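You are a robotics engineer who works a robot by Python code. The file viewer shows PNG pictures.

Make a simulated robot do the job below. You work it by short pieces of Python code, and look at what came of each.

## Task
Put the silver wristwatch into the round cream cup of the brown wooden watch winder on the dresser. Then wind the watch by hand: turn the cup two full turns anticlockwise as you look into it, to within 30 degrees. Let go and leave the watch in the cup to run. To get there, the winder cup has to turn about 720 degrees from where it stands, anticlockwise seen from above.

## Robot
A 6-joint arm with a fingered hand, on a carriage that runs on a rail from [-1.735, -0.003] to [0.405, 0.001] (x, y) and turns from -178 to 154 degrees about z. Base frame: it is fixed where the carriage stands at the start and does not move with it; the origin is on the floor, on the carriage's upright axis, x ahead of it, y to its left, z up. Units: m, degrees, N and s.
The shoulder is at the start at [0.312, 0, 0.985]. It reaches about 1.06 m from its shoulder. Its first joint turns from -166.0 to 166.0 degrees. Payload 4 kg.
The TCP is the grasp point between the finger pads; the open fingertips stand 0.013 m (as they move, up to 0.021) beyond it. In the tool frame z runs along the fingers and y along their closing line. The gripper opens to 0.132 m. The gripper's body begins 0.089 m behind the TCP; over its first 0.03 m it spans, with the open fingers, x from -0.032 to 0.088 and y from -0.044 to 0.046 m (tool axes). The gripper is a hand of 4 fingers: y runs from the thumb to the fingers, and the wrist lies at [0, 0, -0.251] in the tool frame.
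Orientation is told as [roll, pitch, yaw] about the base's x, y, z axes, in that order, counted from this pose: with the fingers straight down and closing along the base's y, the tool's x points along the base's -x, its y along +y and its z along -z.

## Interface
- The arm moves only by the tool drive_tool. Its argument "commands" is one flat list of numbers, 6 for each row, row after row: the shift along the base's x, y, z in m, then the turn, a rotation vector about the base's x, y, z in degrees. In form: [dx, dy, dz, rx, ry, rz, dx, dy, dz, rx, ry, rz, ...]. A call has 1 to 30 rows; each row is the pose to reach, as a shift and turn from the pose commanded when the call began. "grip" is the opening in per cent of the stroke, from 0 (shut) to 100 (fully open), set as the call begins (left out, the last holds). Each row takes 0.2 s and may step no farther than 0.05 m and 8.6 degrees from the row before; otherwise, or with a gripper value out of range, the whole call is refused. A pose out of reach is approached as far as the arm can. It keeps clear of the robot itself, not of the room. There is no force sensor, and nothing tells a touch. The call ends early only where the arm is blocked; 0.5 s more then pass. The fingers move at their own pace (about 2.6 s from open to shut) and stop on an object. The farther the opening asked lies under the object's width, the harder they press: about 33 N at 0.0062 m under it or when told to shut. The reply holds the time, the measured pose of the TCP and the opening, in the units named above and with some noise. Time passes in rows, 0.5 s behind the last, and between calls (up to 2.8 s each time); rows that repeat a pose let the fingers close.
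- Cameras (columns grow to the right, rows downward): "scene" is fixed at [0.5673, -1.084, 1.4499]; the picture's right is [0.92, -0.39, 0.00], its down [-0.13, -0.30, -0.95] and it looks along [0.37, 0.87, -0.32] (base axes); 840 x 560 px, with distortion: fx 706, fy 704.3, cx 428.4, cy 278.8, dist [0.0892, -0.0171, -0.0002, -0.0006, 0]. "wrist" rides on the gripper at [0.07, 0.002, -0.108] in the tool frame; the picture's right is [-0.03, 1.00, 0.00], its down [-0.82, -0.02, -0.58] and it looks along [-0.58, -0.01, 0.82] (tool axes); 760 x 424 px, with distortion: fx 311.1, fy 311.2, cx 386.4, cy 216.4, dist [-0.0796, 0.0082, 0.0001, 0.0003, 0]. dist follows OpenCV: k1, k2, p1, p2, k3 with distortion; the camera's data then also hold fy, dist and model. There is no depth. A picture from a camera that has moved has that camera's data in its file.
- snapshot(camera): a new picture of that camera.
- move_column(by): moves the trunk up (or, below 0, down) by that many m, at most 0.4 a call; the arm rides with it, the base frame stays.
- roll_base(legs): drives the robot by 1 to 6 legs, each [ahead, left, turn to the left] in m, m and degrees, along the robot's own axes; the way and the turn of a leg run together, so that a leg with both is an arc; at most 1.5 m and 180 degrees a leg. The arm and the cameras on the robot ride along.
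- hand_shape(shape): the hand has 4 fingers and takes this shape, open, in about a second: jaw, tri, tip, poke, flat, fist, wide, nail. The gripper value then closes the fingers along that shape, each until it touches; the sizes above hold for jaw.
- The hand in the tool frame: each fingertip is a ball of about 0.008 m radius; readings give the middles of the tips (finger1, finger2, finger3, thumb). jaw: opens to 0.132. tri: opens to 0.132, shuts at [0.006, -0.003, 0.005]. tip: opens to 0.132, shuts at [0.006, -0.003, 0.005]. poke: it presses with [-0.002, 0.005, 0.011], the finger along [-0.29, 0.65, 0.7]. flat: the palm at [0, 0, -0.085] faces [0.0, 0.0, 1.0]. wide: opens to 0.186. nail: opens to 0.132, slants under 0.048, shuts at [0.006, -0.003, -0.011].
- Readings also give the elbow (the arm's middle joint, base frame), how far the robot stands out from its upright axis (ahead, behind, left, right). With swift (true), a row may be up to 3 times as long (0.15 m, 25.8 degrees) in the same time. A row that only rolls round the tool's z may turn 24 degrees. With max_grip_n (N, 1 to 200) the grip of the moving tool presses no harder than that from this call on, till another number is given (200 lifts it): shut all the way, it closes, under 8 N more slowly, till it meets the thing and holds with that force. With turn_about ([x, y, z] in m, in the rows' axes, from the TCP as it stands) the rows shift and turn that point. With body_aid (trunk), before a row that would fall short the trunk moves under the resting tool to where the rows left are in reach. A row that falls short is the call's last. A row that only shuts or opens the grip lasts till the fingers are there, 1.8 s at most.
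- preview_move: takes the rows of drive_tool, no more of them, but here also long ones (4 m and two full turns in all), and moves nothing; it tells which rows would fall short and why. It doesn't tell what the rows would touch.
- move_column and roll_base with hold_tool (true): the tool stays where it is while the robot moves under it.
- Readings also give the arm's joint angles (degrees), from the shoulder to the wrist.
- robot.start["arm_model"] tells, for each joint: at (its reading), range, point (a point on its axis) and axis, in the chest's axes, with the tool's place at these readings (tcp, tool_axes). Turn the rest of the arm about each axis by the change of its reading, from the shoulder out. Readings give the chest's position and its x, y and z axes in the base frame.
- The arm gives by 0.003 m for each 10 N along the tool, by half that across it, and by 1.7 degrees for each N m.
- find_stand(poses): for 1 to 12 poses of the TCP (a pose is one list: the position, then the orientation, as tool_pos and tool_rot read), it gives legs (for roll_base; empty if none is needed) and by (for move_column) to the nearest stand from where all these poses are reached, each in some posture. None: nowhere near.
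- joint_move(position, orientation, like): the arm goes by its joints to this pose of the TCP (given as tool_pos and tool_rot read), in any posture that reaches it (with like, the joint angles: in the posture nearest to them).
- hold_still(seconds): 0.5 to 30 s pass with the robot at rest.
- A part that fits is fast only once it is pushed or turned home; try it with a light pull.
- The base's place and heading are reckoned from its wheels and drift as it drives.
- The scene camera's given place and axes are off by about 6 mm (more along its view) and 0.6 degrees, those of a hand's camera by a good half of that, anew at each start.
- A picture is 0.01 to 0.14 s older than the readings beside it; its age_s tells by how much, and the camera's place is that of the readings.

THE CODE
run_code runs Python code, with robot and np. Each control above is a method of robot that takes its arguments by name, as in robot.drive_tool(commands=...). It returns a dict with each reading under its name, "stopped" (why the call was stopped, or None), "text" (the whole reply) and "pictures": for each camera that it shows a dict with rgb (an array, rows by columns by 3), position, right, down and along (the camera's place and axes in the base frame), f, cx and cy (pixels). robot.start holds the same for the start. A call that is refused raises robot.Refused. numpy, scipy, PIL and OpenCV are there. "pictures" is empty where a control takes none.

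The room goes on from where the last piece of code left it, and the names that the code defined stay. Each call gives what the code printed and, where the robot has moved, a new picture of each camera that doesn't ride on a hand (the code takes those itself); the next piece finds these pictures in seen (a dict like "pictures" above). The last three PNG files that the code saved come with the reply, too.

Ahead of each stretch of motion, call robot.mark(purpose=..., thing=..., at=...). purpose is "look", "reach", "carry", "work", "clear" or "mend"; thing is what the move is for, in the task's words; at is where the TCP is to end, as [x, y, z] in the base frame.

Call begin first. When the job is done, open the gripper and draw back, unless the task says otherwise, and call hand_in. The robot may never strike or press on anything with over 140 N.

Request:
begin()

```text
The code runs in /workdir/runs/start0.
time_s: 0.0
tool_pos: [0.5335, 0.0871, 1.2707]
tool_rot: [0.0, 0.1, 0.0]
grip_width: 0.1321
shape: jaw
fingertips: [[0.0177, 0.0741, 0.0048], [-0.0179, 0.0736, 0.0052], [-0.0185, -0.0738, 0.0054], [0.018, -0.0732, 0.006]]
joint angles: [-21.4, -21.6, 0.0, 98.1, 0.0, 103.5, -68.6]
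elbow: [0.2029, -0.043, 1.395]
trunk travel left (down, up): [-0.3, 0.328]
robot x, y, heading: [0.0008, 0.0002, -0.0]
stands out: [0.636, 1.965, 0.241, 0.238]
chest position: [0.3124, 0.0001, 0.9858]
chest axes: [[1.0, 0.0, 0.0], [0.0, 1.0, 0.0], [0.0, 0.0, 1.0]]
at 0 s; pictures: scene
```

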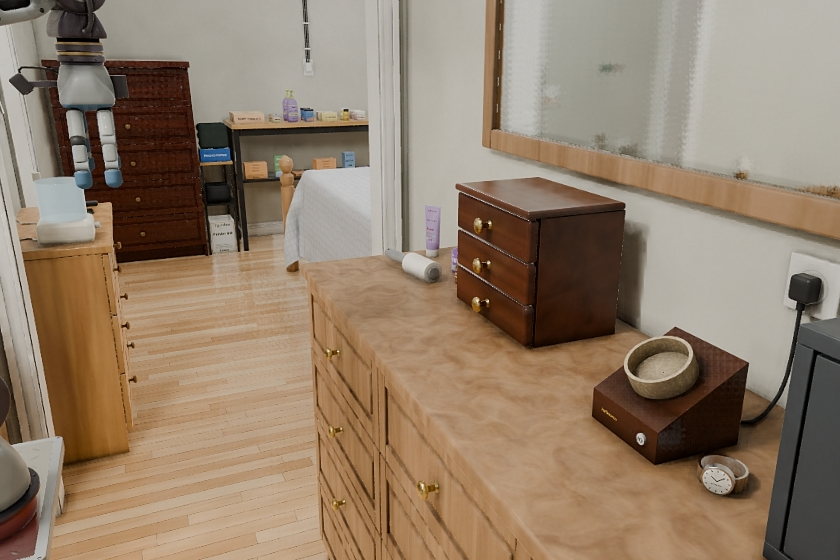

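```python
import json
from PIL import Image
s=robot.start
for k,v in s.items():
    if k!='pictures': print(k, v)
for k,v in s['pictures'].items():
    print(k,{a:b for a,b in v.items() if a!='rgb'})
im=Image.fromarray(s['pictures']['scene']['rgb'])
im.crop((570,300,790,520)).resize((1100,1100),Image.LANCZOS).save('c.png')
r=robot.snapshot(camera='wrist')
print(r['text'])
for k,v in r['pictures'].items():
    print(k,{a:b for a,b in v.items() if a!='rgb'})
    Image.fromarray(v['rgb']).save('w.png')
```

```text
stopped None
text time_s: 0.0
tool_pos: [0.5335, 0.0871, 1.2707]
tool_rot: [0.0, 0.1, 0.0]
grip_width: 0.1321
shape: jaw
fingertips: [[0.0177, 0.0741, 0.0048], [-0.0179, 0.0736, 0.0052], [-0.0185, -0.0738, 0.0054], [0.018, -0.0732, 0.006]]
joint angles: [-21.4, -21.6, 0.0, 98.1, 0.0, 103.5, -68.6]
elbow: [0.2029, -0.043, 1.395]
trunk travel left (down, up): [-0.3, 0.328]
robot x, y, heading: [0.0008, 0.0002, -0.0]
stands out: [0.636, 1.965, 0.241, 0.238]
chest position: [0.3124, 0.0001, 0.9858]
chest axes: [[1.0, 0.0, 0.0], [0.0, 1.0, 0.0], [0.0, 0.0, 1.0]]
time_s 0.0
tool_pos [0.5335, 0.0871, 1.2707]
tool_rot [0.0, 0.1, 0.0]
grip_width 0.1321
shape jaw
fingertips [[0.0177, 0.0741, 0.0048], [-0.0179, 0.0736, 0.0052], [-0.0185, -0.0738, 0.0054], [0.018, -0.0732, 0.006]]
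joint angles [-21.4, -21.6, 0.0, 98.1, 0.0, 103.5, -68.6]
elbow [0.2029, -0.043, 1.395]
trunk travel left (down, up) [-0.3, 0.328]
robot x, y, heading [0.0008, 0.0002, -0.0]
stands out [0.636, 1.965, 0.241, 0.238]
chest position [0.3124, 0.0001, 0.9858]
chest axes [[1.0, 0.0, 0.0], [0.0, 1.0, 0.0], [0.0, 0.0, 1.0]]
arm_model {'at': [-21.42, -21.57, 0.0, 98.06, -0.01, 103.52, -68.58], 'range': [[-164.0, 164.0], [-84.0, 118.0], [0.0, 0.0], [2.0, 147.0], [-164.0, 164.0], [-115.0, 115.0], [-172.0, 172.0]], 'point': [[0.0, 0.0, -0.1625], [0.0, 0.0, 0.0], [-0.0435, -0.0171, 0.1183], [-0.1105, -0.0433, 0.409], [-0.0103, -0.004, 0.4761], [0.2212, 0.0868, 0.5358], [0.2212, 0.0868, 0.4658]], 'axis': [[0.0, 0.0, -1.0], [-0.3652, 0.9309, 0.0], [0.0, 0.0, 0.0], [-0.3652, 0.9309, 0.0], [0.9052, 0.3551, 0.2337], [-0.3652, 0.9309, -0.0001], [-0.0001, -0.0001, -1.0]], 'slides': [False, False, False, False, False, False, False], 'tcp': [0.2212, 0.0867, 0.2845], 'tool_axes': [[-1.0, 0.0001, 0.0001], [0.0001, 1.0, -0.0001], [-0.0001, -0.0001, -1.0]]}
scene {'position': array([ 0.5673, -1.084 ,  1.4499]), 'right': array([ 0.9218, -0.3876,  0.    ]), 'down': array([-0.1252, -0.2978, -0.9464]), 'along': array([ 0.3668,  0.8724, -0.3231]), 'f': 706.0, 'cx': 428.4, 'cy': 278.8, 'fy': 704.3, 'dist': array([ 0.0892, -0.0171, -0.0002, -0.0006,  0.    ]), 'model': 'radial', 'age_s': 0.042}
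wrist {'position': array([0.4632, 0.0906, 1.3789]), 'right': array([ 2.670e-02,  9.997e-01, -5.000e-04]), 'down': array([ 0.8169, -0.0216,  0.5763]), 'along': array([ 0.5762, -0.0158, -0.8172]), 'f': 311.1, 'cx': 386.4, 'cy': 216.4, 'fy': 311.2, 'dist': array([-0.0796,  0.0082,  0.0001,  0.0003,  0.    ]), 'model': 'radial', 'age_s': 0.039}
taken
wrist {'position': array([0.4632, 0.0906, 1.3789]), 'right': array([ 2.670e-02,  9.997e-01, -5.000e-04]), 'down': array([ 0.8169, -0.0216,  0.5763]), 'along': array([ 0.5762, -0.0158, -0.8172]), 'f': 311.1, 'cx': 386.4, 'cy': 216.4, 'fy': 311.2, 'dist': array([-0.0796,  0.0082,  0.0001,  0.0003,  0.    ]), 'model': 'radial', 'age_s': 0.039}
at 0 s; pictures: c.png, w.png
```

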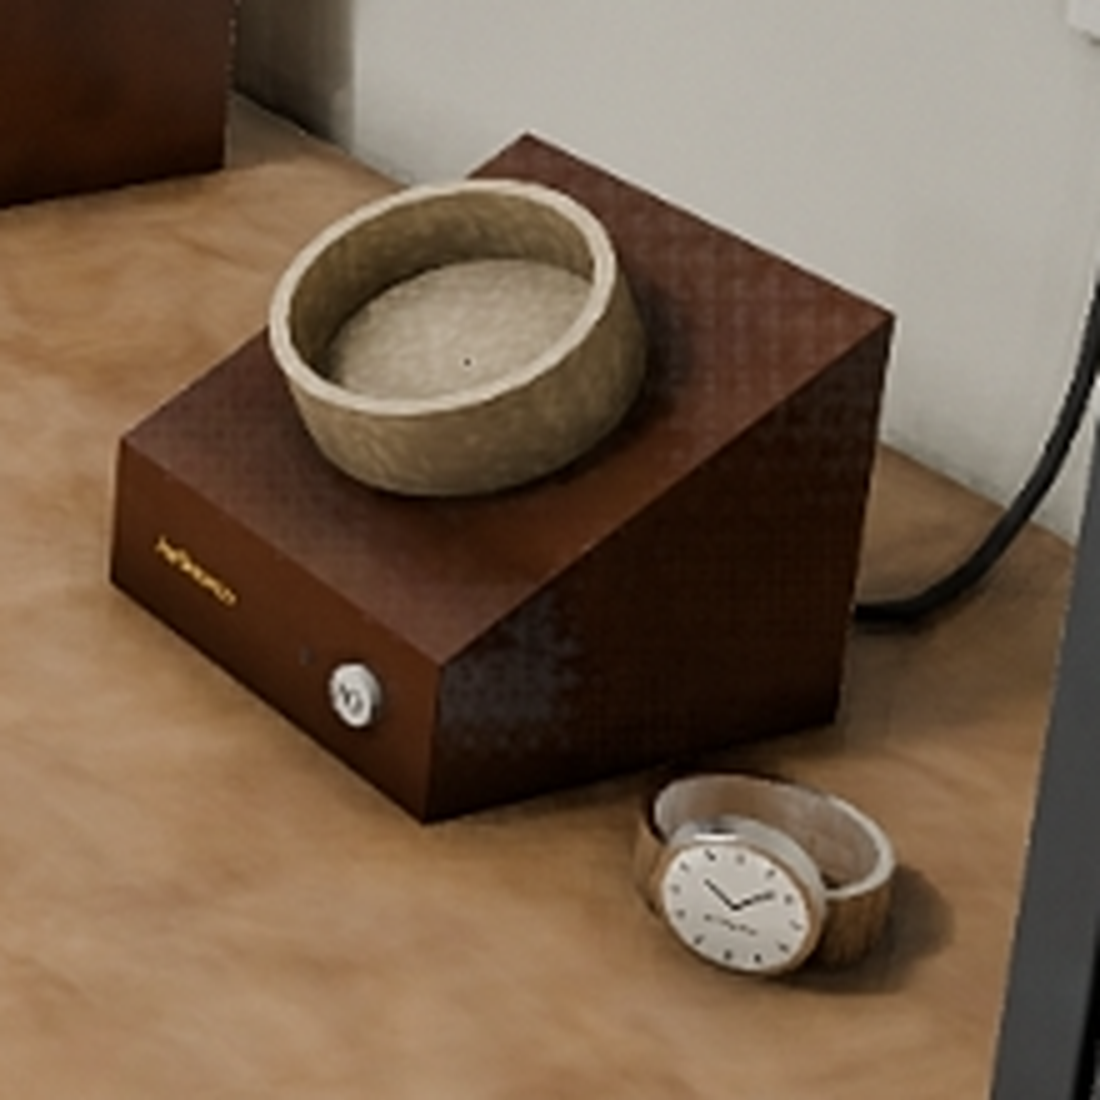

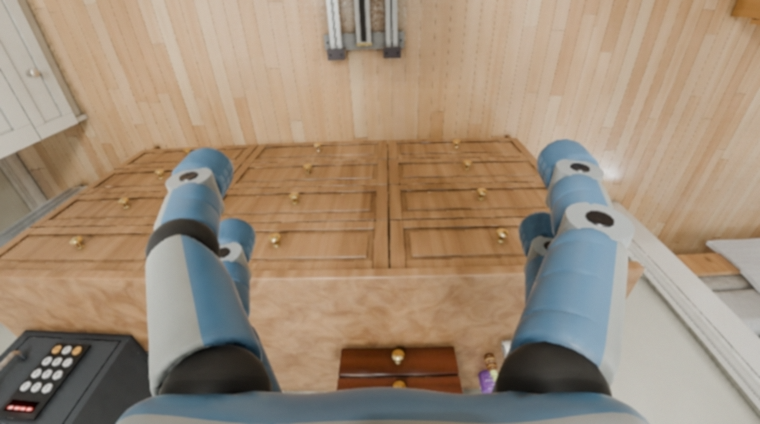

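```python
import cv2
from scipy.spatial.transform import Rotation as Rot
from scipy.optimize import least_squares
np.set_printoptions(precision=4,suppress=True)
def KD(c): return np.array([[c['f'],0,c['cx']],[0,c.get('fy',c['f']),c['cy']],[0,0,1.]]),np.array(c['dist'],float)
def RC(c):
    M=np.array([c['right'],c['down'],c['along']],float)
    u,_,vt=np.linalg.svd(M); return u@vt
def ray(c,uv):
    K,D=KD(c)
    p=cv2.undistortPointsIter(np.array([[uv]],float),K,D,None,None,(cv2.TERM_CRITERIA_COUNT|cv2.TERM_CRITERIA_EPS,50,1e-9))[0,0]
    d=RC(c).T@np.array([p[0],p[1],1]); return np.array(c['position'],float),d/np.linalg.norm(d)
def proj(c,P):
    K,D=KD(c); P=np.atleast_2d(np.array(P,float))
    Q=(P-c['position'])@RC(c).T
    return cv2.projectPoints(Q,np.zeros(3),np.zeros(3),K,D)[0][:,0]
def onz(c,uv,z):
    o,d=ray(c,uv); return o+d*(z-o[2])/d[2]
def tri(obs):
    A=np.zeros((3,3));b=np.zeros(3)
    for c,uv in obs:
        o,d=ray(c,uv); M=np.eye(3)-np.outer(d,d); A+=M;b+=M@o
    P=np.linalg.solve(A,b)
    return P,[np.round(proj(c,P)[0]-uv,1) for c,uv in obs]
S0=s['pictures']['scene'];W0=s['pictures']['wrist']
def crop(c,box,k,name):
    Image.fromarray(c['rgb']).crop(box).resize(((box[2]-box[0])*k,(box[3]-box[1])*k),Image.LANCZOS).save(name)
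for a,b in [((301,263),(643,266)),((477,304),(398,356)),((477,266),(399,385)),((330,353),(503,236)),((424,488),(277,241)),((530,348),(341,349)),((457,296),(454,347))]:
    print(a,b,tri([(S0,a),(W0,b)]))
crop(W0,(0,212,380,424),3,'a.png');crop(W0,(380,212,760,424),3,'b.png');crop(S0,(280,160,840,560),2,'c.png')
```

```text
(301, 263) (643, 266) (array([0.9432, 0.6505, 0.9025]), [array([ 1.2, -1.8]), array([-0.8, -2.5])])
(477, 304) (398, 356) (array([1.1745, 0.0987, 0.9529]), [array([ 1.9, -4.2]), array([-0.5, -4. ])])
(477, 266) (399, 385) (array([1.171 , 0.0993, 1.0304]), [array([ 1.1, -2.9]), array([-0.4, -3. ])])
(330, 353) (503, 236) (array([0.9413, 0.3652, 0.7747]), [array([ 3.6, -4.2]), array([-0.9, -4.9])])
(424, 488) (277, 241) (array([ 0.9406, -0.1976,  0.7793]), [array([ 4.7, -5.3]), array([-0.6, -4.3])])
(530, 348) (341, 349) (array([ 1.2097, -0.051 ,  0.9118]), [array([ 2., -4.]), array([-0.2, -3.2])])
(457, 296) (454, 347) (array([1.1993, 0.2455, 0.9165]), [array([ 1.8, -3.8]), array([-0.7, -3.7])])
at 0 s; pictures: a.png, b.png, c.png
```

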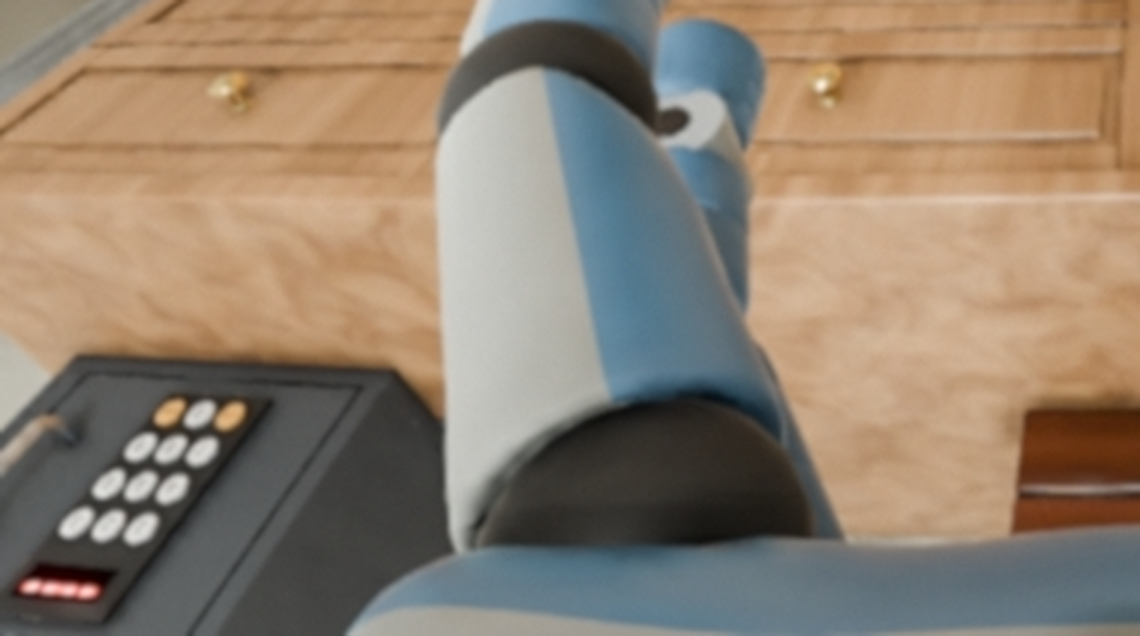

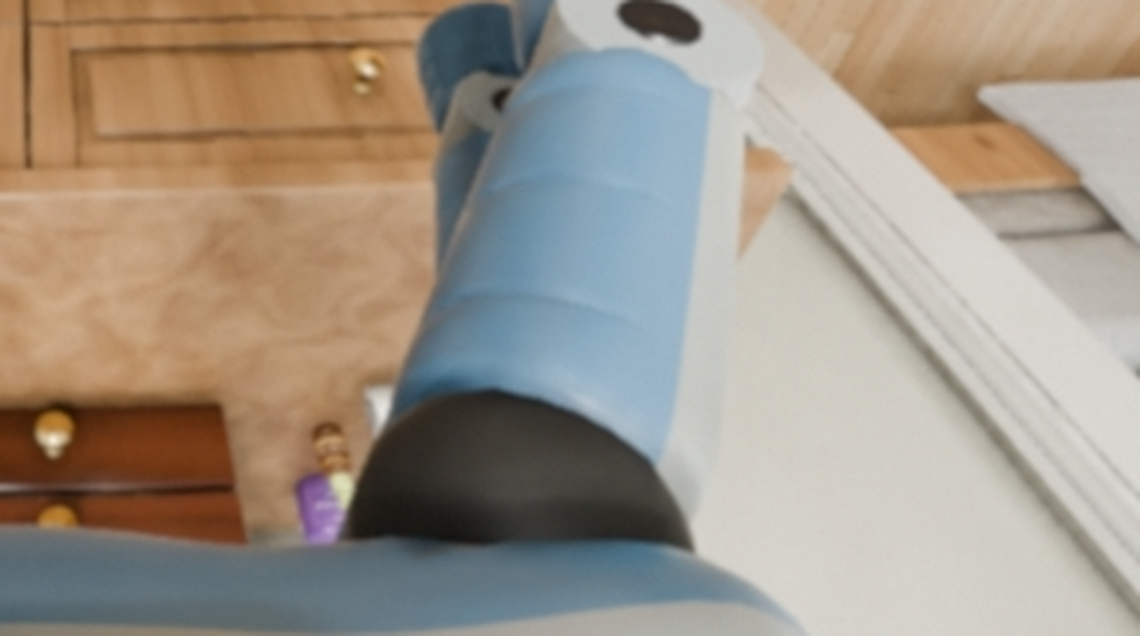

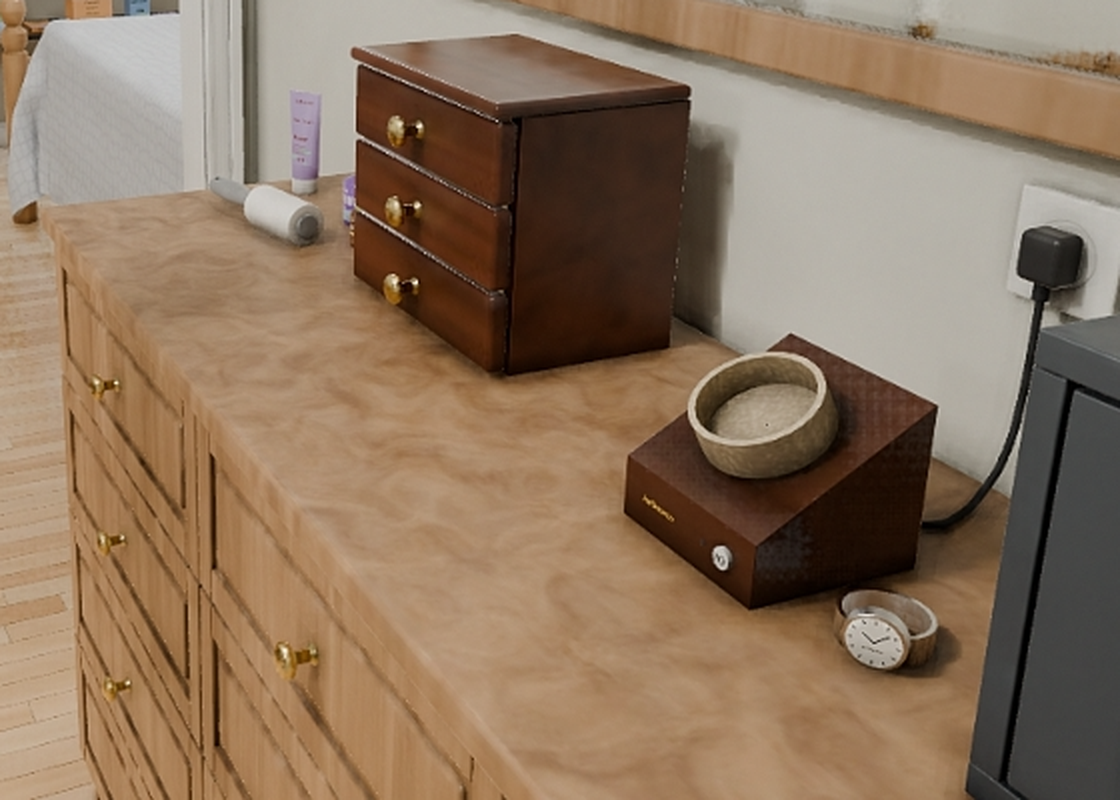

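```python
def cp(x,y): return (570+x/5-0.5,300+y/5-0.5)
for zt in (0.895,0.905,0.915):
    print('zt',zt)
    B={n:onz(S0,cp(*p),zt) for n,p in dict(fl=(110,580),fr=(425,823),br=(835,720),watchfront=(760,975),watchR=(885,950)).items()}
    print(B)
    def above(P,uv):
        o,d=ray(S0,uv); t=((P[:2]-o[:2])@d[:2])/(d[:2]@d[:2]); return o+t*d
    print('fl top',above(B['fl'],cp(121,438)),'fr top',above(B['fr'],cp(442,665)),'br top',above(B['br'],cp(893,317)))
    sf=onz(S0,(765,556),zt); print('safe',sf,above(sf,(800,326)), onz(W0,(131,336),zt),onz(W0,(25,331),zt))
    print('wall',onz(S0,(640,332),zt),onz(S0,(780,407),zt))
    print('box',onz(S0,(533,348),zt),onz(S0,(614,333),zt))
    print('front edge',onz(S0,(380,355),zt),onz(S0,(540,555),zt))
```

```text
zt 0.895
{'fl': array([ 1.1757, -0.2868,  0.895 ]), 'fr': array([ 1.1777, -0.4276,  0.895 ]), 'br': array([ 1.3201, -0.4285,  0.895 ]), 'watchfront': array([ 1.2111, -0.5123,  0.895 ]), 'watchR': array([ 1.2484, -0.5156,  0.895 ])}
fl top [ 1.1757 -0.2868  0.9438] fr top [ 1.1777 -0.4276  0.9439] br top [ 1.3196 -0.428   1.0215]
safe [ 1.1717 -0.6151  0.895 ] [ 1.1694 -0.6121  1.1717] [ 1.2066 -0.6666  0.895 ] [ 1.208 -1.048  0.895]
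wall [ 1.4568 -0.0492  0.895 ] [ 1.4632 -0.3725  0.895 ]
box [ 1.2222 -0.0352  0.895 ] [ 1.4066 -0.034   0.895 ]
front edge [0.9459 0.0468 0.895 ] [ 0.9395 -0.5227  0.895 ]
zt 0.905
{'fl': array([ 1.1647, -0.3011,  0.905 ]), 'fr': array([ 1.1667, -0.4395,  0.905 ]), 'br': array([ 1.3065, -0.4403,  0.905 ]), 'watchfront': array([ 1.1995, -0.5226,  0.905 ]), 'watchR': array([ 1.2362, -0.5258,  0.905 ])}
fl top [ 1.1647 -0.3011  0.9529] fr top [ 1.1667 -0.4395  0.953 ] br top [ 1.306  -0.4398  1.0292]
safe [ 1.1608 -0.6235  0.905 ] [ 1.1585 -0.6206  1.1767] [ 1.1912 -0.6509  0.905 ] [ 1.1926 -1.0245  0.905 ]
wall [ 1.4408 -0.0678  0.905 ] [ 1.4471 -0.3853  0.905 ]
box [ 1.2104 -0.0541  0.905 ] [ 1.3914 -0.0529  0.905 ]
front edge [0.9391 0.0265 0.905 ] [ 0.9328 -0.5328  0.905 ]
zt 0.915
{'fl': array([ 1.1538, -0.3155,  0.915 ]), 'fr': array([ 1.1557, -0.4513,  0.915 ]), 'br': array([ 1.2929, -0.4521,  0.915 ]), 'watchfront': array([ 1.1879, -0.5329,  0.915 ]), 'watchR': array([ 1.2239, -0.5361,  0.915 ])}
fl top [ 1.1537 -0.3155  0.962 ] fr top [ 1.1557 -0.4513  0.9621] br top [ 1.2925 -0.4516  1.037 ]
safe [ 1.1499 -0.632   0.915 ] [ 1.1477 -0.6291  1.1817] [ 1.1759 -0.6353  0.915 ] [ 1.1772 -1.0009  0.915 ]
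wall [ 1.4248 -0.0865  0.915 ] [ 1.4309 -0.3981  0.915 ]
box [ 1.1986 -0.073   0.915 ] [ 1.3763 -0.0718  0.915 ]
front edge [0.9323 0.0061 0.915 ] [ 0.9261 -0.5429  0.915 ]
at 0 s; pictures: none, as the robot has not moved
```

```python
from PIL import ImageDraw
def gcrop(c,box,k,name,step=10,pts=None,gamma=1.0,lines=None):
    a=c['rgb']
    if gamma!=1: a=(255*(a/255.)**gamma).astype(np.uint8)
    im=Image.fromarray(a).crop(box).resize(((box[2]-box[0])*k,(box[3]-box[1])*k),Image.BICUBIC)
    d=ImageDraw.Draw(im)
    if step:
        for x in range((box[0]//step+1)*step,box[2],step):
            X=(x-box[0]+.5)*k; d.line([(X,0),(X,8)],fill=(255,255,0)); d.text((X+2,8),str(x),fill=(255,255,0))
        for y in range((box[1]//step+1)*step,box[3],step):
            Y=(y-box[1]+.5)*k; d.line([(0,Y),(8,Y)],fill=(255,255,0)); d.text((10,Y-5),str(y),fill=(255,255,0))
    cols=[(255,0,0),(0,255,0),(0,128,255),(255,0,255),(0,255,255),(255,255,0)]
    for i,P in enumerate(pts or []):
        for u,v in P:
            X=(u-box[0]+.5)*k;Y=(v-box[1]+.5)*k; d.ellipse([X-1.5,Y-1.5,X+1.5,Y+1.5],fill=cols[i%6])
    im.save(name)
gcrop(S0,(685,443,760,508),14,'a.png',gamma=.8)
gcrop(S0,(612,325,712,410),11,'b.png',gamma=.8)
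gcrop(S0,(0,0,170,200),5,'c.png',step=20,gamma=.8)
```

```text
at 0 s; pictures: a.png, b.png, c.png
```

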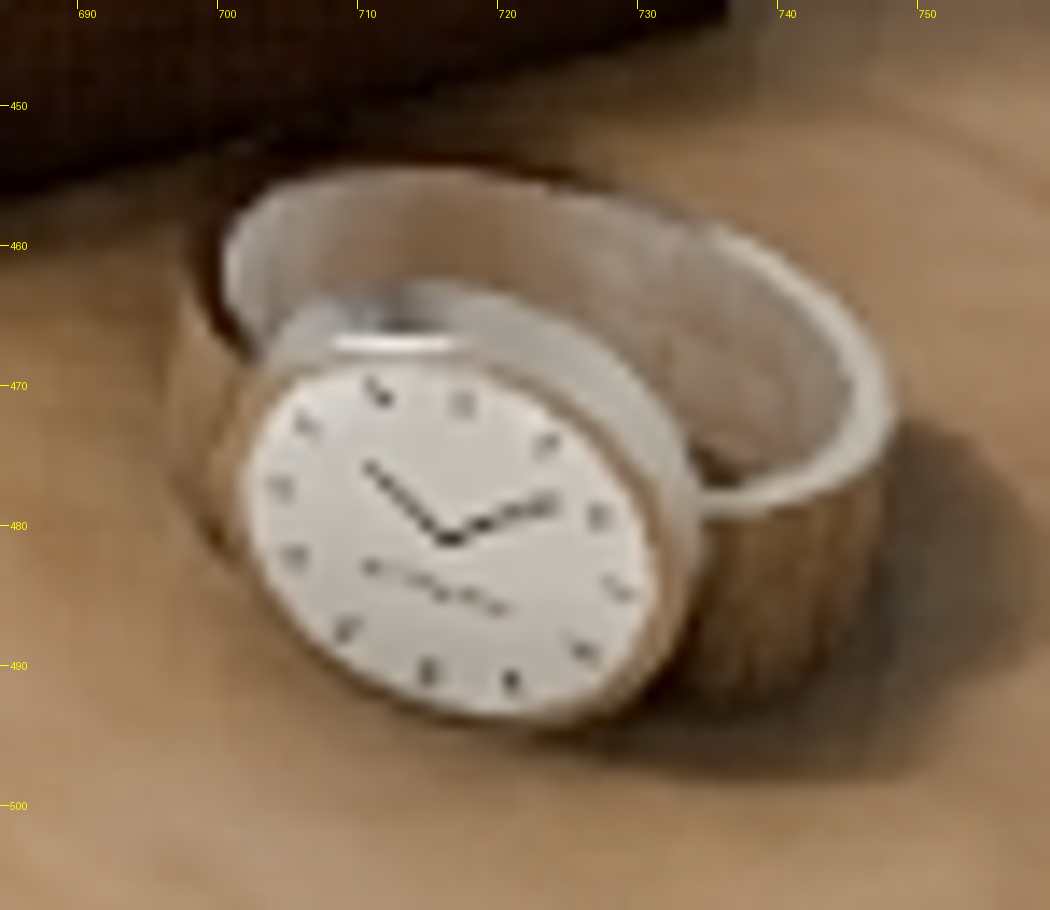

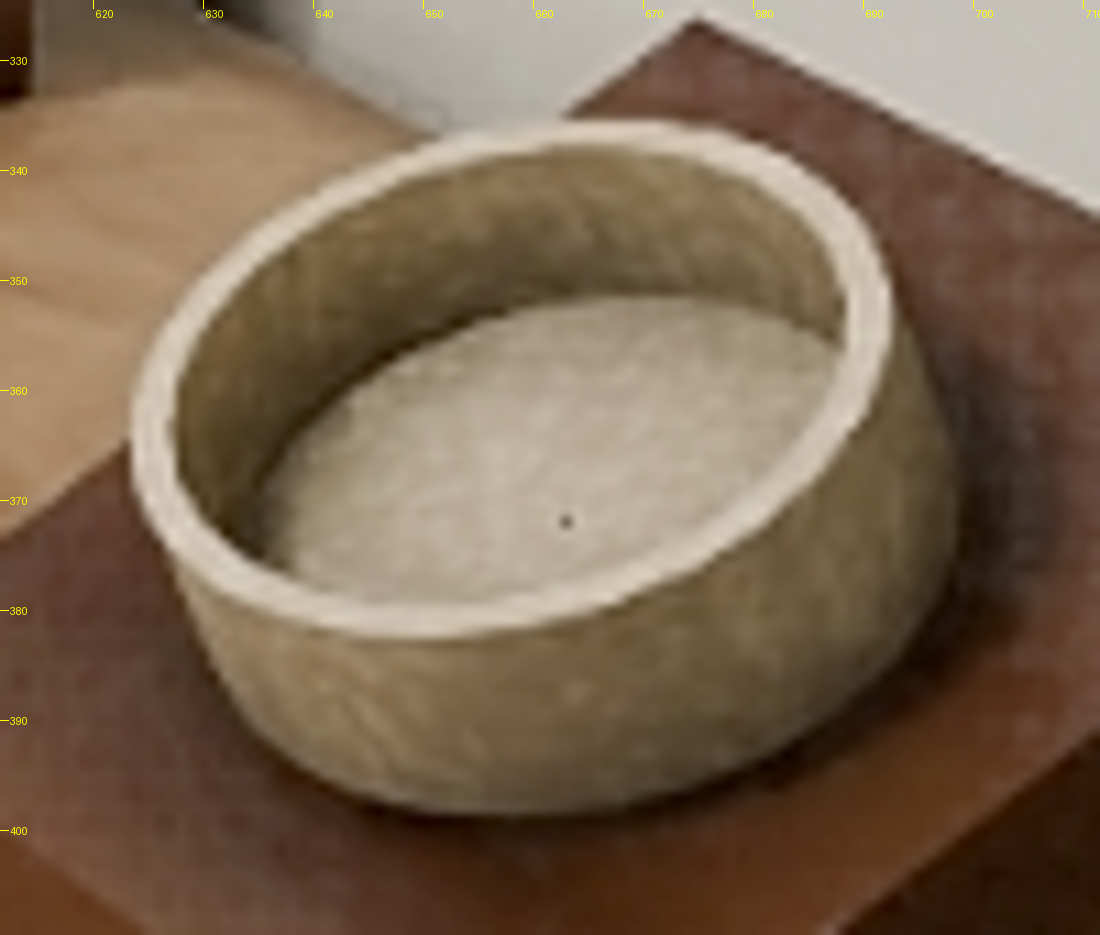

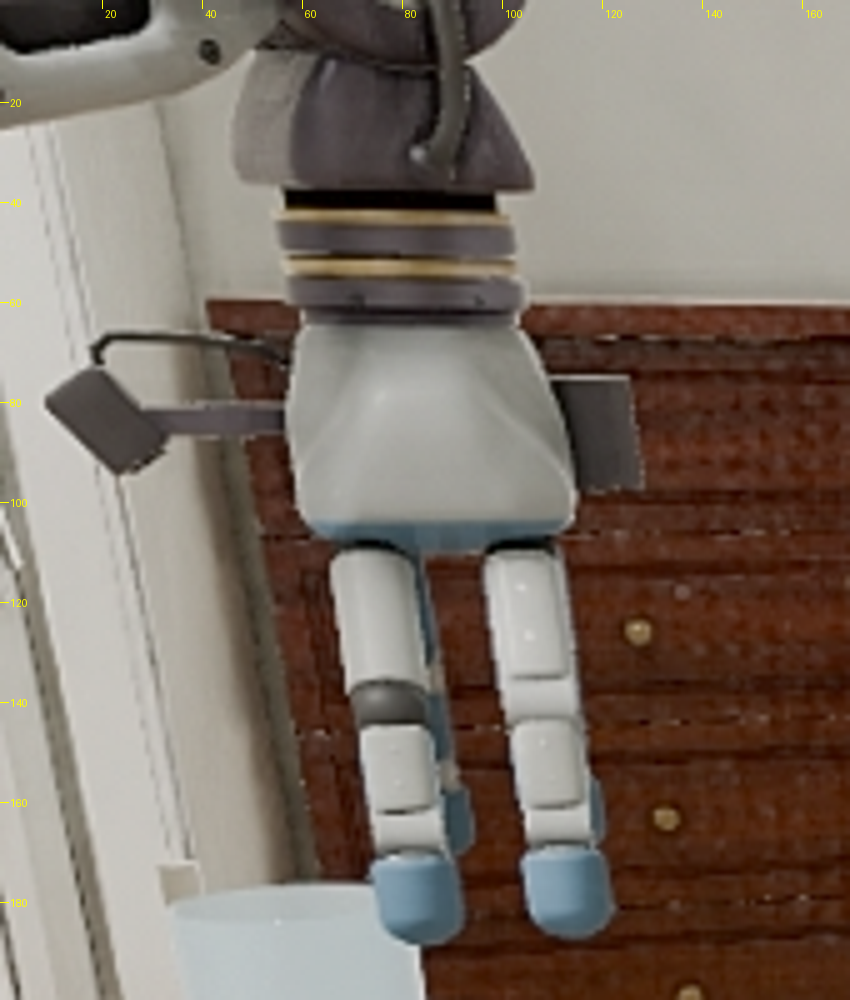

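```python
def basis(n):
    n=n/np.linalg.norm(n); a=np.cross([0,1,0.01],n); a/=np.linalg.norm(a); return a,np.cross(n,a),n
def nrm(t,az): t,az=np.radians([t,az]); return np.array([np.sin(t)*np.cos(az),np.sin(t)*np.sin(az),np.cos(t)])
def circ(C,n,r,N=72):
    a,b,n=basis(n); t=np.linspace(0,2*np.pi,N,endpoint=False); return C+r*(np.outer(np.cos(t),a)+np.outer(np.sin(t),b))
def onplane(c,uv,C,n):
    o,d=ray(c,uv); return o+d*((C-o)@n)/(d@n)
def cres(c,pts,C,n,r):
    # signed pixel distance to projected circle
    Q=proj(c,circ(C,n,r,360)).astype(np.float32).reshape(-1,1,2)
    Qd=proj(c,circ(C,n,r,360)); out=[]
    cen=Qd.mean(0)
    for p in pts:
        i=np.argmin(((Qd-p)**2).sum(1)); t=Qd[(i+1)%360]-Qd[i-1]; nn=np.array([t[1],-t[0]])/np.linalg.norm(t)
        if nn@(Qd[i]-cen)<0: nn=-nn
        out.append((p-Qd[i])@nn)
    return np.array(out)
def un(box,k,L): return np.array([(box[0]+x/k-.5,box[1]+y/k-.5) for x,y in L])
cupo=un((612,325),11,[(132,420),(160,340),(230,255),(330,185),(440,138),(620,120),(740,135),(830,185),(880,255),(891,320),(865,400),(800,485),(700,562),(580,615),(430,638),(300,625),(200,575),(148,500)])
cupi=un((612,325),11,[(175,420),(200,340),(270,260),(370,198),(480,160),(620,143),(730,160),(810,215),(845,290),(830,375),(770,465),(670,540),(550,588),(420,603),(300,583),(215,525)])
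cupb=un((612,325),11,[(240,720),(320,785),(420,812),(540,817),(680,790),(800,735),(900,650),(955,550)])
cupf=un((612,325),11,[(265,500),(320,410),(420,340),(540,303),(660,294),(770,312),(835,345)])
zt=.905
FR=np.array([1.1667,-0.4395,0.953]);BR=np.array([1.306,-0.4398,1.0292])
def f(p):
    C=p[:3];n=nrm(p[3],p[4])
    return np.r_[cres(S0,cupo,C,n,p[5]),cres(S0,cupi,C,n,p[6]),cres(S0,cupb,C-n*p[7],n,p[5]),cres(S0,cupf,C-n*p[8],n,p[6]),1000*(C[1]+0.370)]
r=least_squares(f,[1.22,-.37,1.02,29,180,.045,.04,.03,.025],x_scale=[.01,.01,.01,5,5,.01,.01,.01,.01]);print('cup',r.x,np.std(r.fun))
n=nrm(*r.x[3:5]);print('rim above slope',(r.x[:3]-FR)@n)
dial=un((685,443),14,[(243,490),(265,415),(330,368),(420,356),(520,385),(600,450),(648,530),(657,600),(630,670),(560,712),(470,712),(370,675),(290,605),(252,545)])
for t0,a0 in [(60,200),(70,240),(20,200)]:
    def g(p):
        return np.r_[cres(S0,dial,p[:3],nrm(p[3],p[4]),p[5]),1000*(p[2]-zt-.018)]
    r=least_squares(g,[1.2,-.52,.923,t0,a0,.018],x_scale=[.01,.01,.01,5,5,.01]);print('dial',r.x,np.std(r.fun))
ringo=un((685,443),14,[(185,270),(215,195),(290,158),(420,148),(580,175),(720,225),(830,300),(885,370),(893,420),(850,475),(780,505),(710,517),(215,340)])
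for h in (.018,.024):
  print([onz(S0,p,zt+h) for p in ringo])
print(robot.find_stand(poses=[[1.22,-.51,.93,0,0,0],[1.22,-.51,1.1,0,0,0],[1.22,-.37,1.01,0,-29,0]])['text'])
```

```text
cup [  1.2151  -0.37     1.022   28.9287 178.3317   0.0474   0.0418   0.0322
   0.0264] 0.2952852168479272
rim above slope 0.03797878974529115
dial [  1.1942  -0.5173   0.923   28.1826 242.66     0.0171] 0.10761580529576906
dial [  1.1938  -0.5176   0.923   89.4567 212.5701   0.0171] 0.10760979729386976
dial [  1.1942  -0.5173   0.923   28.1826 242.66     0.0171] 0.10761580529422128
[array([ 1.2022, -0.4768,  0.923 ]), array([ 1.2138, -0.4682,  0.923 ]), array([ 1.2248, -0.4659,  0.923 ]), array([ 1.2374, -0.469 ,  0.923 ]), array([ 1.2478, -0.4779,  0.923 ]), array([ 1.2535, -0.4889,  0.923 ]), array([ 1.2534, -0.5019,  0.923 ]), array([ 1.2493, -0.5121,  0.923 ]), array([ 1.2439, -0.5182,  0.923 ]), array([ 1.2337, -0.5233,  0.923 ]), array([ 1.2245, -0.5245,  0.923 ]), array([ 1.2173, -0.5237,  0.923 ]), array([ 1.1966, -0.4866,  0.923 ])]
[array([ 1.195 , -0.4838,  0.929 ]), array([ 1.2064, -0.4752,  0.929 ]), array([ 1.2173, -0.4729,  0.929 ]), array([ 1.2297, -0.476 ,  0.929 ]), array([ 1.2401, -0.4848,  0.929 ]), array([ 1.2457, -0.4957,  0.929 ]), array([ 1.2456, -0.5085,  0.929 ]), array([ 1.2416, -0.5186,  0.929 ]), array([ 1.2362, -0.5247,  0.929 ]), array([ 1.2261, -0.5296,  0.929 ]), array([ 1.217 , -0.5309,  0.929 ]), array([ 1.2099, -0.53  ,  0.929 ]), array([ 1.1895, -0.4934,  0.929 ])]
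legs: [[0.4087, 0.0007, 0.0], [0.0, 0.0, -30.0]]
by: 0.0
at 0 s; pictures: scene
```

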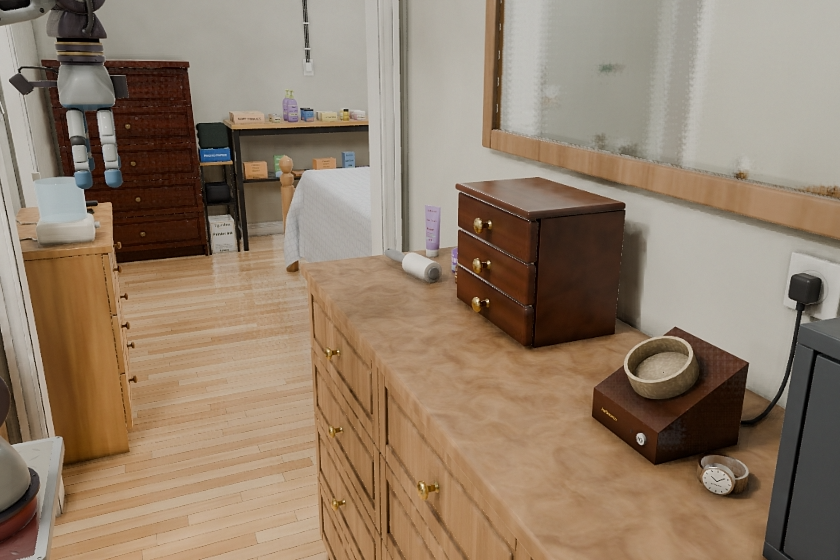

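```python
AM=s['arm_model']
def fk(q,chest=np.array([0.3124,0,0.9858]),head=0,allp=False):
    R=np.eye(3);t=np.zeros(3);pts=[]
    for i in range(7):
        ax=np.array(AM['axis'][i]);p=np.array(AM['point'][i]); pts.append(R@p+t)
        if np.linalg.norm(ax)<.5: continue
        Ri=Rot.from_rotvec(ax/np.linalg.norm(ax)*np.radians(q[i]-AM['at'][i])).as_matrix()
        t=R@(p-Ri@p)+t; R=R@Ri
    H=Rot.from_euler('z',head,degrees=True).as_matrix()
    P=H@(R@np.array(AM['tcp'])+t)+chest; T=H@R@np.array(AM['tool_axes']).T
    if allp: return P,T,[H@p+chest for p in pts]
    return P,T
R0=np.diag([-1.,1,-1])
def Rt(rpy): return Rot.from_euler('xyz',rpy,degrees=True).as_matrix()@R0
def rpy(R): return Rot.from_matrix(R@R0.T).as_euler('xyz',degrees=True)
def ik(P,T,q0,chest,head):
    def f(x):
        q=np.insert(x,2,0); p,t=fk(q,chest,head)
        return np.r_[(p-P)*1000,np.degrees(Rot.from_matrix(t@T.T).as_rotvec())*3]
    r=least_squares(f,np.delete(q0,2)); return np.insert(r.x,2,0),np.linalg.norm(r.fun)
def Rz(a): return Rot.from_euler('z',a,degrees=True).as_matrix()
def Ry(a): return Rot.from_euler('y',a,degrees=True).as_matrix()
for z in (.78,.8,.82): print(z,onz(S0,(62,437),z),onz(S0,(40,556),z),onz(S0,(15,445),z))
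for cx,hd in [(.4,-30),(.36,-30),(.33,-30),(.3,-30),(.36,-20)]:
    ch=np.array([cx,0,.9858])+Rz(hd)@[.3124,0,0]
    print(cx,hd)
    for P,T in [([1.197,-.517,.94],Rt([0,0,-57])),([1.197,-.517,1.1],Rt([0,0,-57])),([1.215,-.37,1.02],Ry(-29)@Rt([0,0,-75])),([1.175,-.37,1.09],Ry(-29)@Rt([0,0,-75]))]:
        q,e=ik(np.array(P),T,np.array([10,30,0,60,0,90,-70.]),ch,hd);print('  ',q.round(0),round(e,2))
gcrop(S0,(0,360,140,560),4,'a.png',step=20)
```

```text
0.78 [0.4072 0.1832 0.78  ] [ 0.4002 -0.1373  0.78  ] [0.3378 0.1874 0.78  ]
0.8 [0.412  0.1454 0.8   ] [ 0.4052 -0.1656  0.8   ] [0.3446 0.1495 0.8   ]
0.82 [0.4168 0.1076 0.82  ] [ 0.4102 -0.1939  0.82  ] [0.3515 0.1115 0.82  ]
0.4 -30
   [  4.  35.   0.  79.  -0.  66. -67.] 0.0
   [  4.  32.   0.  59.  -0.  88. -67.] 0.0
   [ -3.  12.   0. 108.  22.  36. -57.] 0.0
   [ -1.   4.   0. 106.  19.  45. -55.] 0.0
0.36 -30
   [  2.  40.   0.  70.  -0.  70. -65.] 0.0
   [  2.  39.   0.  48.  -0.  93. -65.] 0.0
   [ -5.  17.   0. 101.  20.  37. -53.] 0.0
   [ -3.   9.   0. 101.  18.  45. -52.] 0.0
0.33 -30
   [  1.  44.   0.  62.  -0.  73. -64.] 0.0
   [  1.  46.   0.  35.  -0.  99. -64.] 0.0
   [ -7.  20.   0.  96.  18.  38. -50.] 0.0
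   [ -5.  13.   0.  96.  17.  46. -49.] 0.0
0.3 -30
   [ -0.  49.   0.  53.  -0.  78. -63.] 0.0
   [ -0.  58.   0.  11.  -0. 110. -63.] 3.65
   [ -8.  23.   0.  91.  17.  40. -48.] 0.0
   [ -6.  16.   0.  91.  16.  47. -47.] 0.0
0.36 -20
   [ 17.  42.   0.  67.  -0.  71. -70.] 0.0
   [ 17.  41.   0.  44.  -0.  95. -70.] 0.0
   [ 11.  17.   0. 101.  23.  39. -61.] 0.0
   [ 13.  10.   0. 100.  21.  48. -60.] 0.0
at 0 s; pictures: a.png
```

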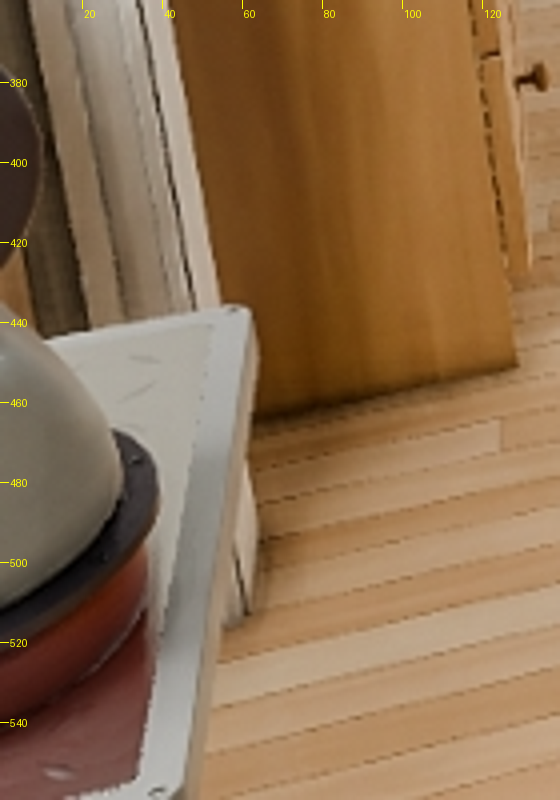

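```python
robot.mark(purpose='reach',thing='silver wristwatch',at=[1.197,-0.517,0.94])
r=robot.roll_base(legs=[[0.39,0,0],[0,0,-30]]);print(r['text'])
def snap(n='wrist'):
    return robot.snapshot(camera=n)['pictures'][n]
W1=snap();Image.fromarray(W1['rgb']).resize((1520,848),Image.BICUBIC).save('w.png')
last=r
```

```text
time_s: 4.0
tool_pos: [0.889, -0.1945, 1.2698]
tool_rot: [0.1, 0.0, -30.5]
grip_width: 0.1321
shape: jaw
fingertips: [[0.0177, 0.0741, 0.0048], [-0.0179, 0.0736, 0.0052], [-0.0185, -0.0738, 0.0054], [0.018, -0.0732, 0.006]]
joint angles: [-21.4, -21.6, 0.0, 98.1, 0.0, 103.5, -68.6]
elbow: [0.5358, -0.1373, 1.3926]
trunk travel left (down, up): [-0.3, 0.328]
robot x, y, heading: [0.3813, -0.0011, -30.6]
stands out: [0.584, 2.09, 0.241, 1.309]
chest position: [0.6556, -0.1579, 0.9855]
chest axes: [[0.8615, -0.5077, 0.0], [0.5077, 0.8615, 0.0], [0.0, 0.0, 1.0]]
at 4 s; pictures: scene, w.png
```

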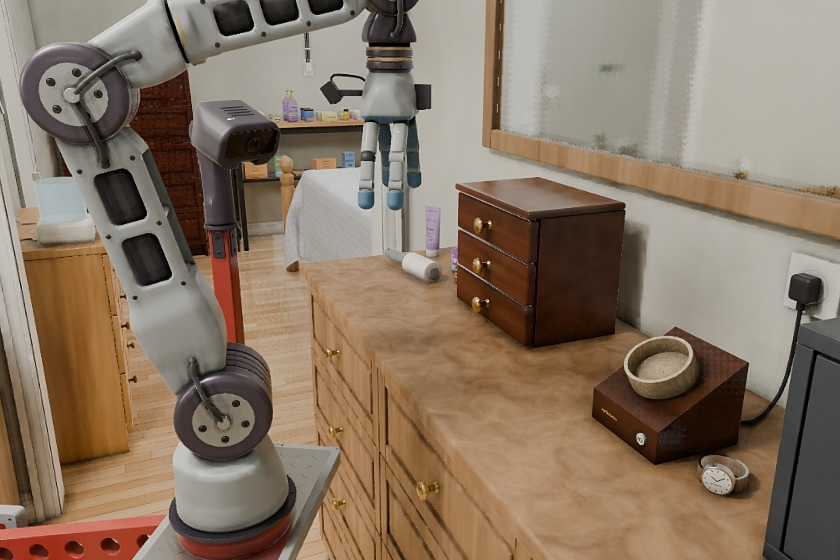

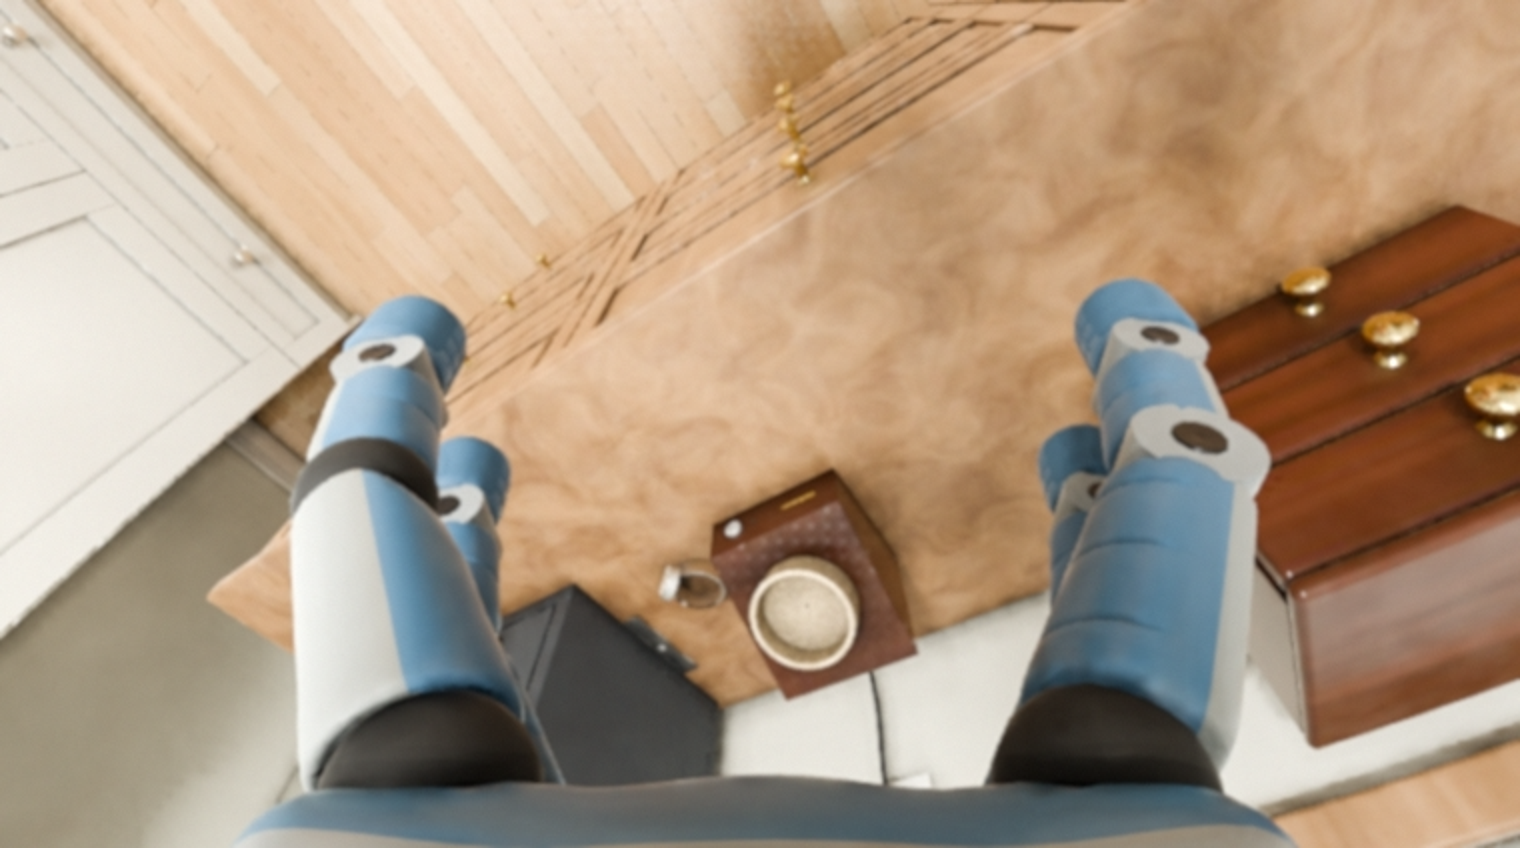

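```python
S1=seen['scene']
gcrop(W1,(270,220,480,370),6,'a.png',gamma=.8)
for nme,a,b in [('fl',cp(110,580),(416,234.5)),('fltop',cp(121,438),(420,250)),('frtop',cp(442,665),(355.5,279)),('brtop',cp(893,317),(393,349)),('bltop',cp(527,132),(458,326)),('dot',(663,372),(403.5,302.5)),('btn',cp(350,697),(366,263.5)),('safe',(763,560),(286,292))]:
    print(nme,tri([(S0,a),(W1,b)]))
```

```text
fl (array([ 1.1692, -0.3033,  0.9101]), [array([ 3.6, -2.9]), array([-1. , -3.5])])
fltop (array([ 1.171 , -0.2999,  0.9557]), [array([ 3.2, -2.8]), array([-1. , -3.4])])
frtop (array([ 1.1709, -0.4401,  0.9567]), [array([ 3.2, -2.9]), array([-0.7, -2.9])])
brtop (array([ 1.3086, -0.4403,  1.0334]), [array([ 2.2, -3. ]), array([-0.6, -2.6])])
bltop (array([ 1.3074, -0.3018,  1.0338]), [array([ 1.9, -2.6]), array([-0.8, -2.7])])
dot (array([ 1.2315, -0.3707,  1.0017]), [array([ 2.4, -2.7]), array([-0.7, -2.8])])
btn (array([ 1.1655, -0.4136,  0.9331]), [array([ 3.2, -2.8]), array([-0.8, -2.9])])
safe (array([ 1.1599, -0.6282,  0.9098]), [array([ 5.5, -4.7]), array([-0.8, -3.4])])
at 4 s; pictures: a.png
```

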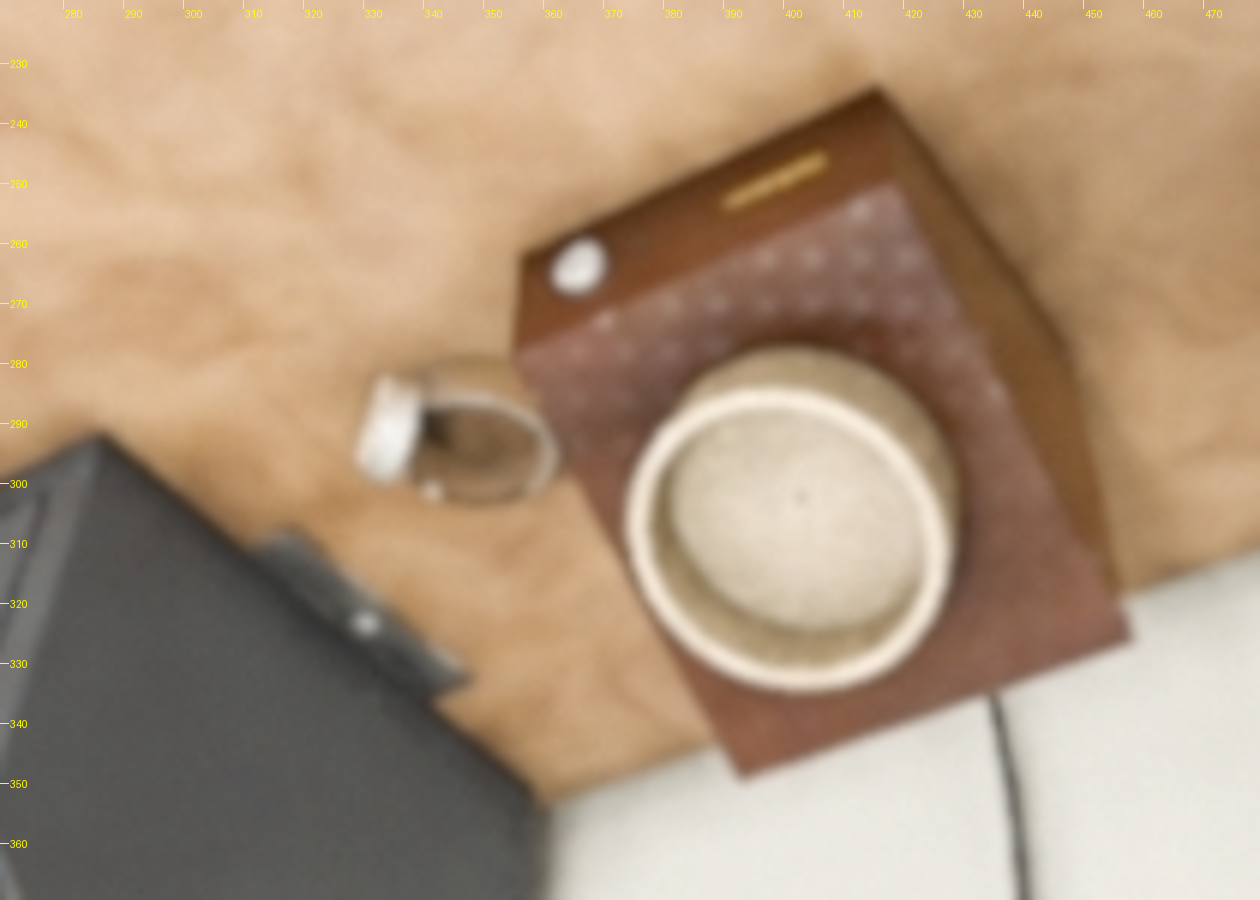

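```python
r=robot.hand_shape(shape='tip');print(r['text']);last=r
W2=snap();Image.fromarray(W2['rgb']).resize((1520,848),Image.BICUBIC).save('w.png')
S2=snap('scene');gcrop(S2,(310,60,460,230),6,'a.png',step=20)
```

```text
time_s: 4.9
tool_pos: [0.889, -0.1946, 1.2698]
tool_rot: [0.1, 0.0, -30.5]
grip_width: 0.1321
shape: tip
fingertips: [[0.0177, 0.0741, 0.0048], [-0.0179, 0.0736, 0.0052], [-0.0185, -0.0738, 0.0054], [0.018, -0.0732, 0.006]]
joint angles: [-21.4, -21.6, 0.0, 98.1, 0.0, 103.5, -68.6]
elbow: [0.5358, -0.1373, 1.3926]
trunk travel left (down, up): [-0.3, 0.328]
robot x, y, heading: [0.3813, -0.0011, -30.6]
stands out: [0.584, 2.089, 0.241, 1.309]
chest position: [0.6555, -0.1578, 0.9855]
chest axes: [[0.8614, -0.5079, 0.0], [0.5079, 0.8614, 0.0], [0.0, 0.0, 1.0]]
at 5 s; pictures: scene, w.png, a.png
```

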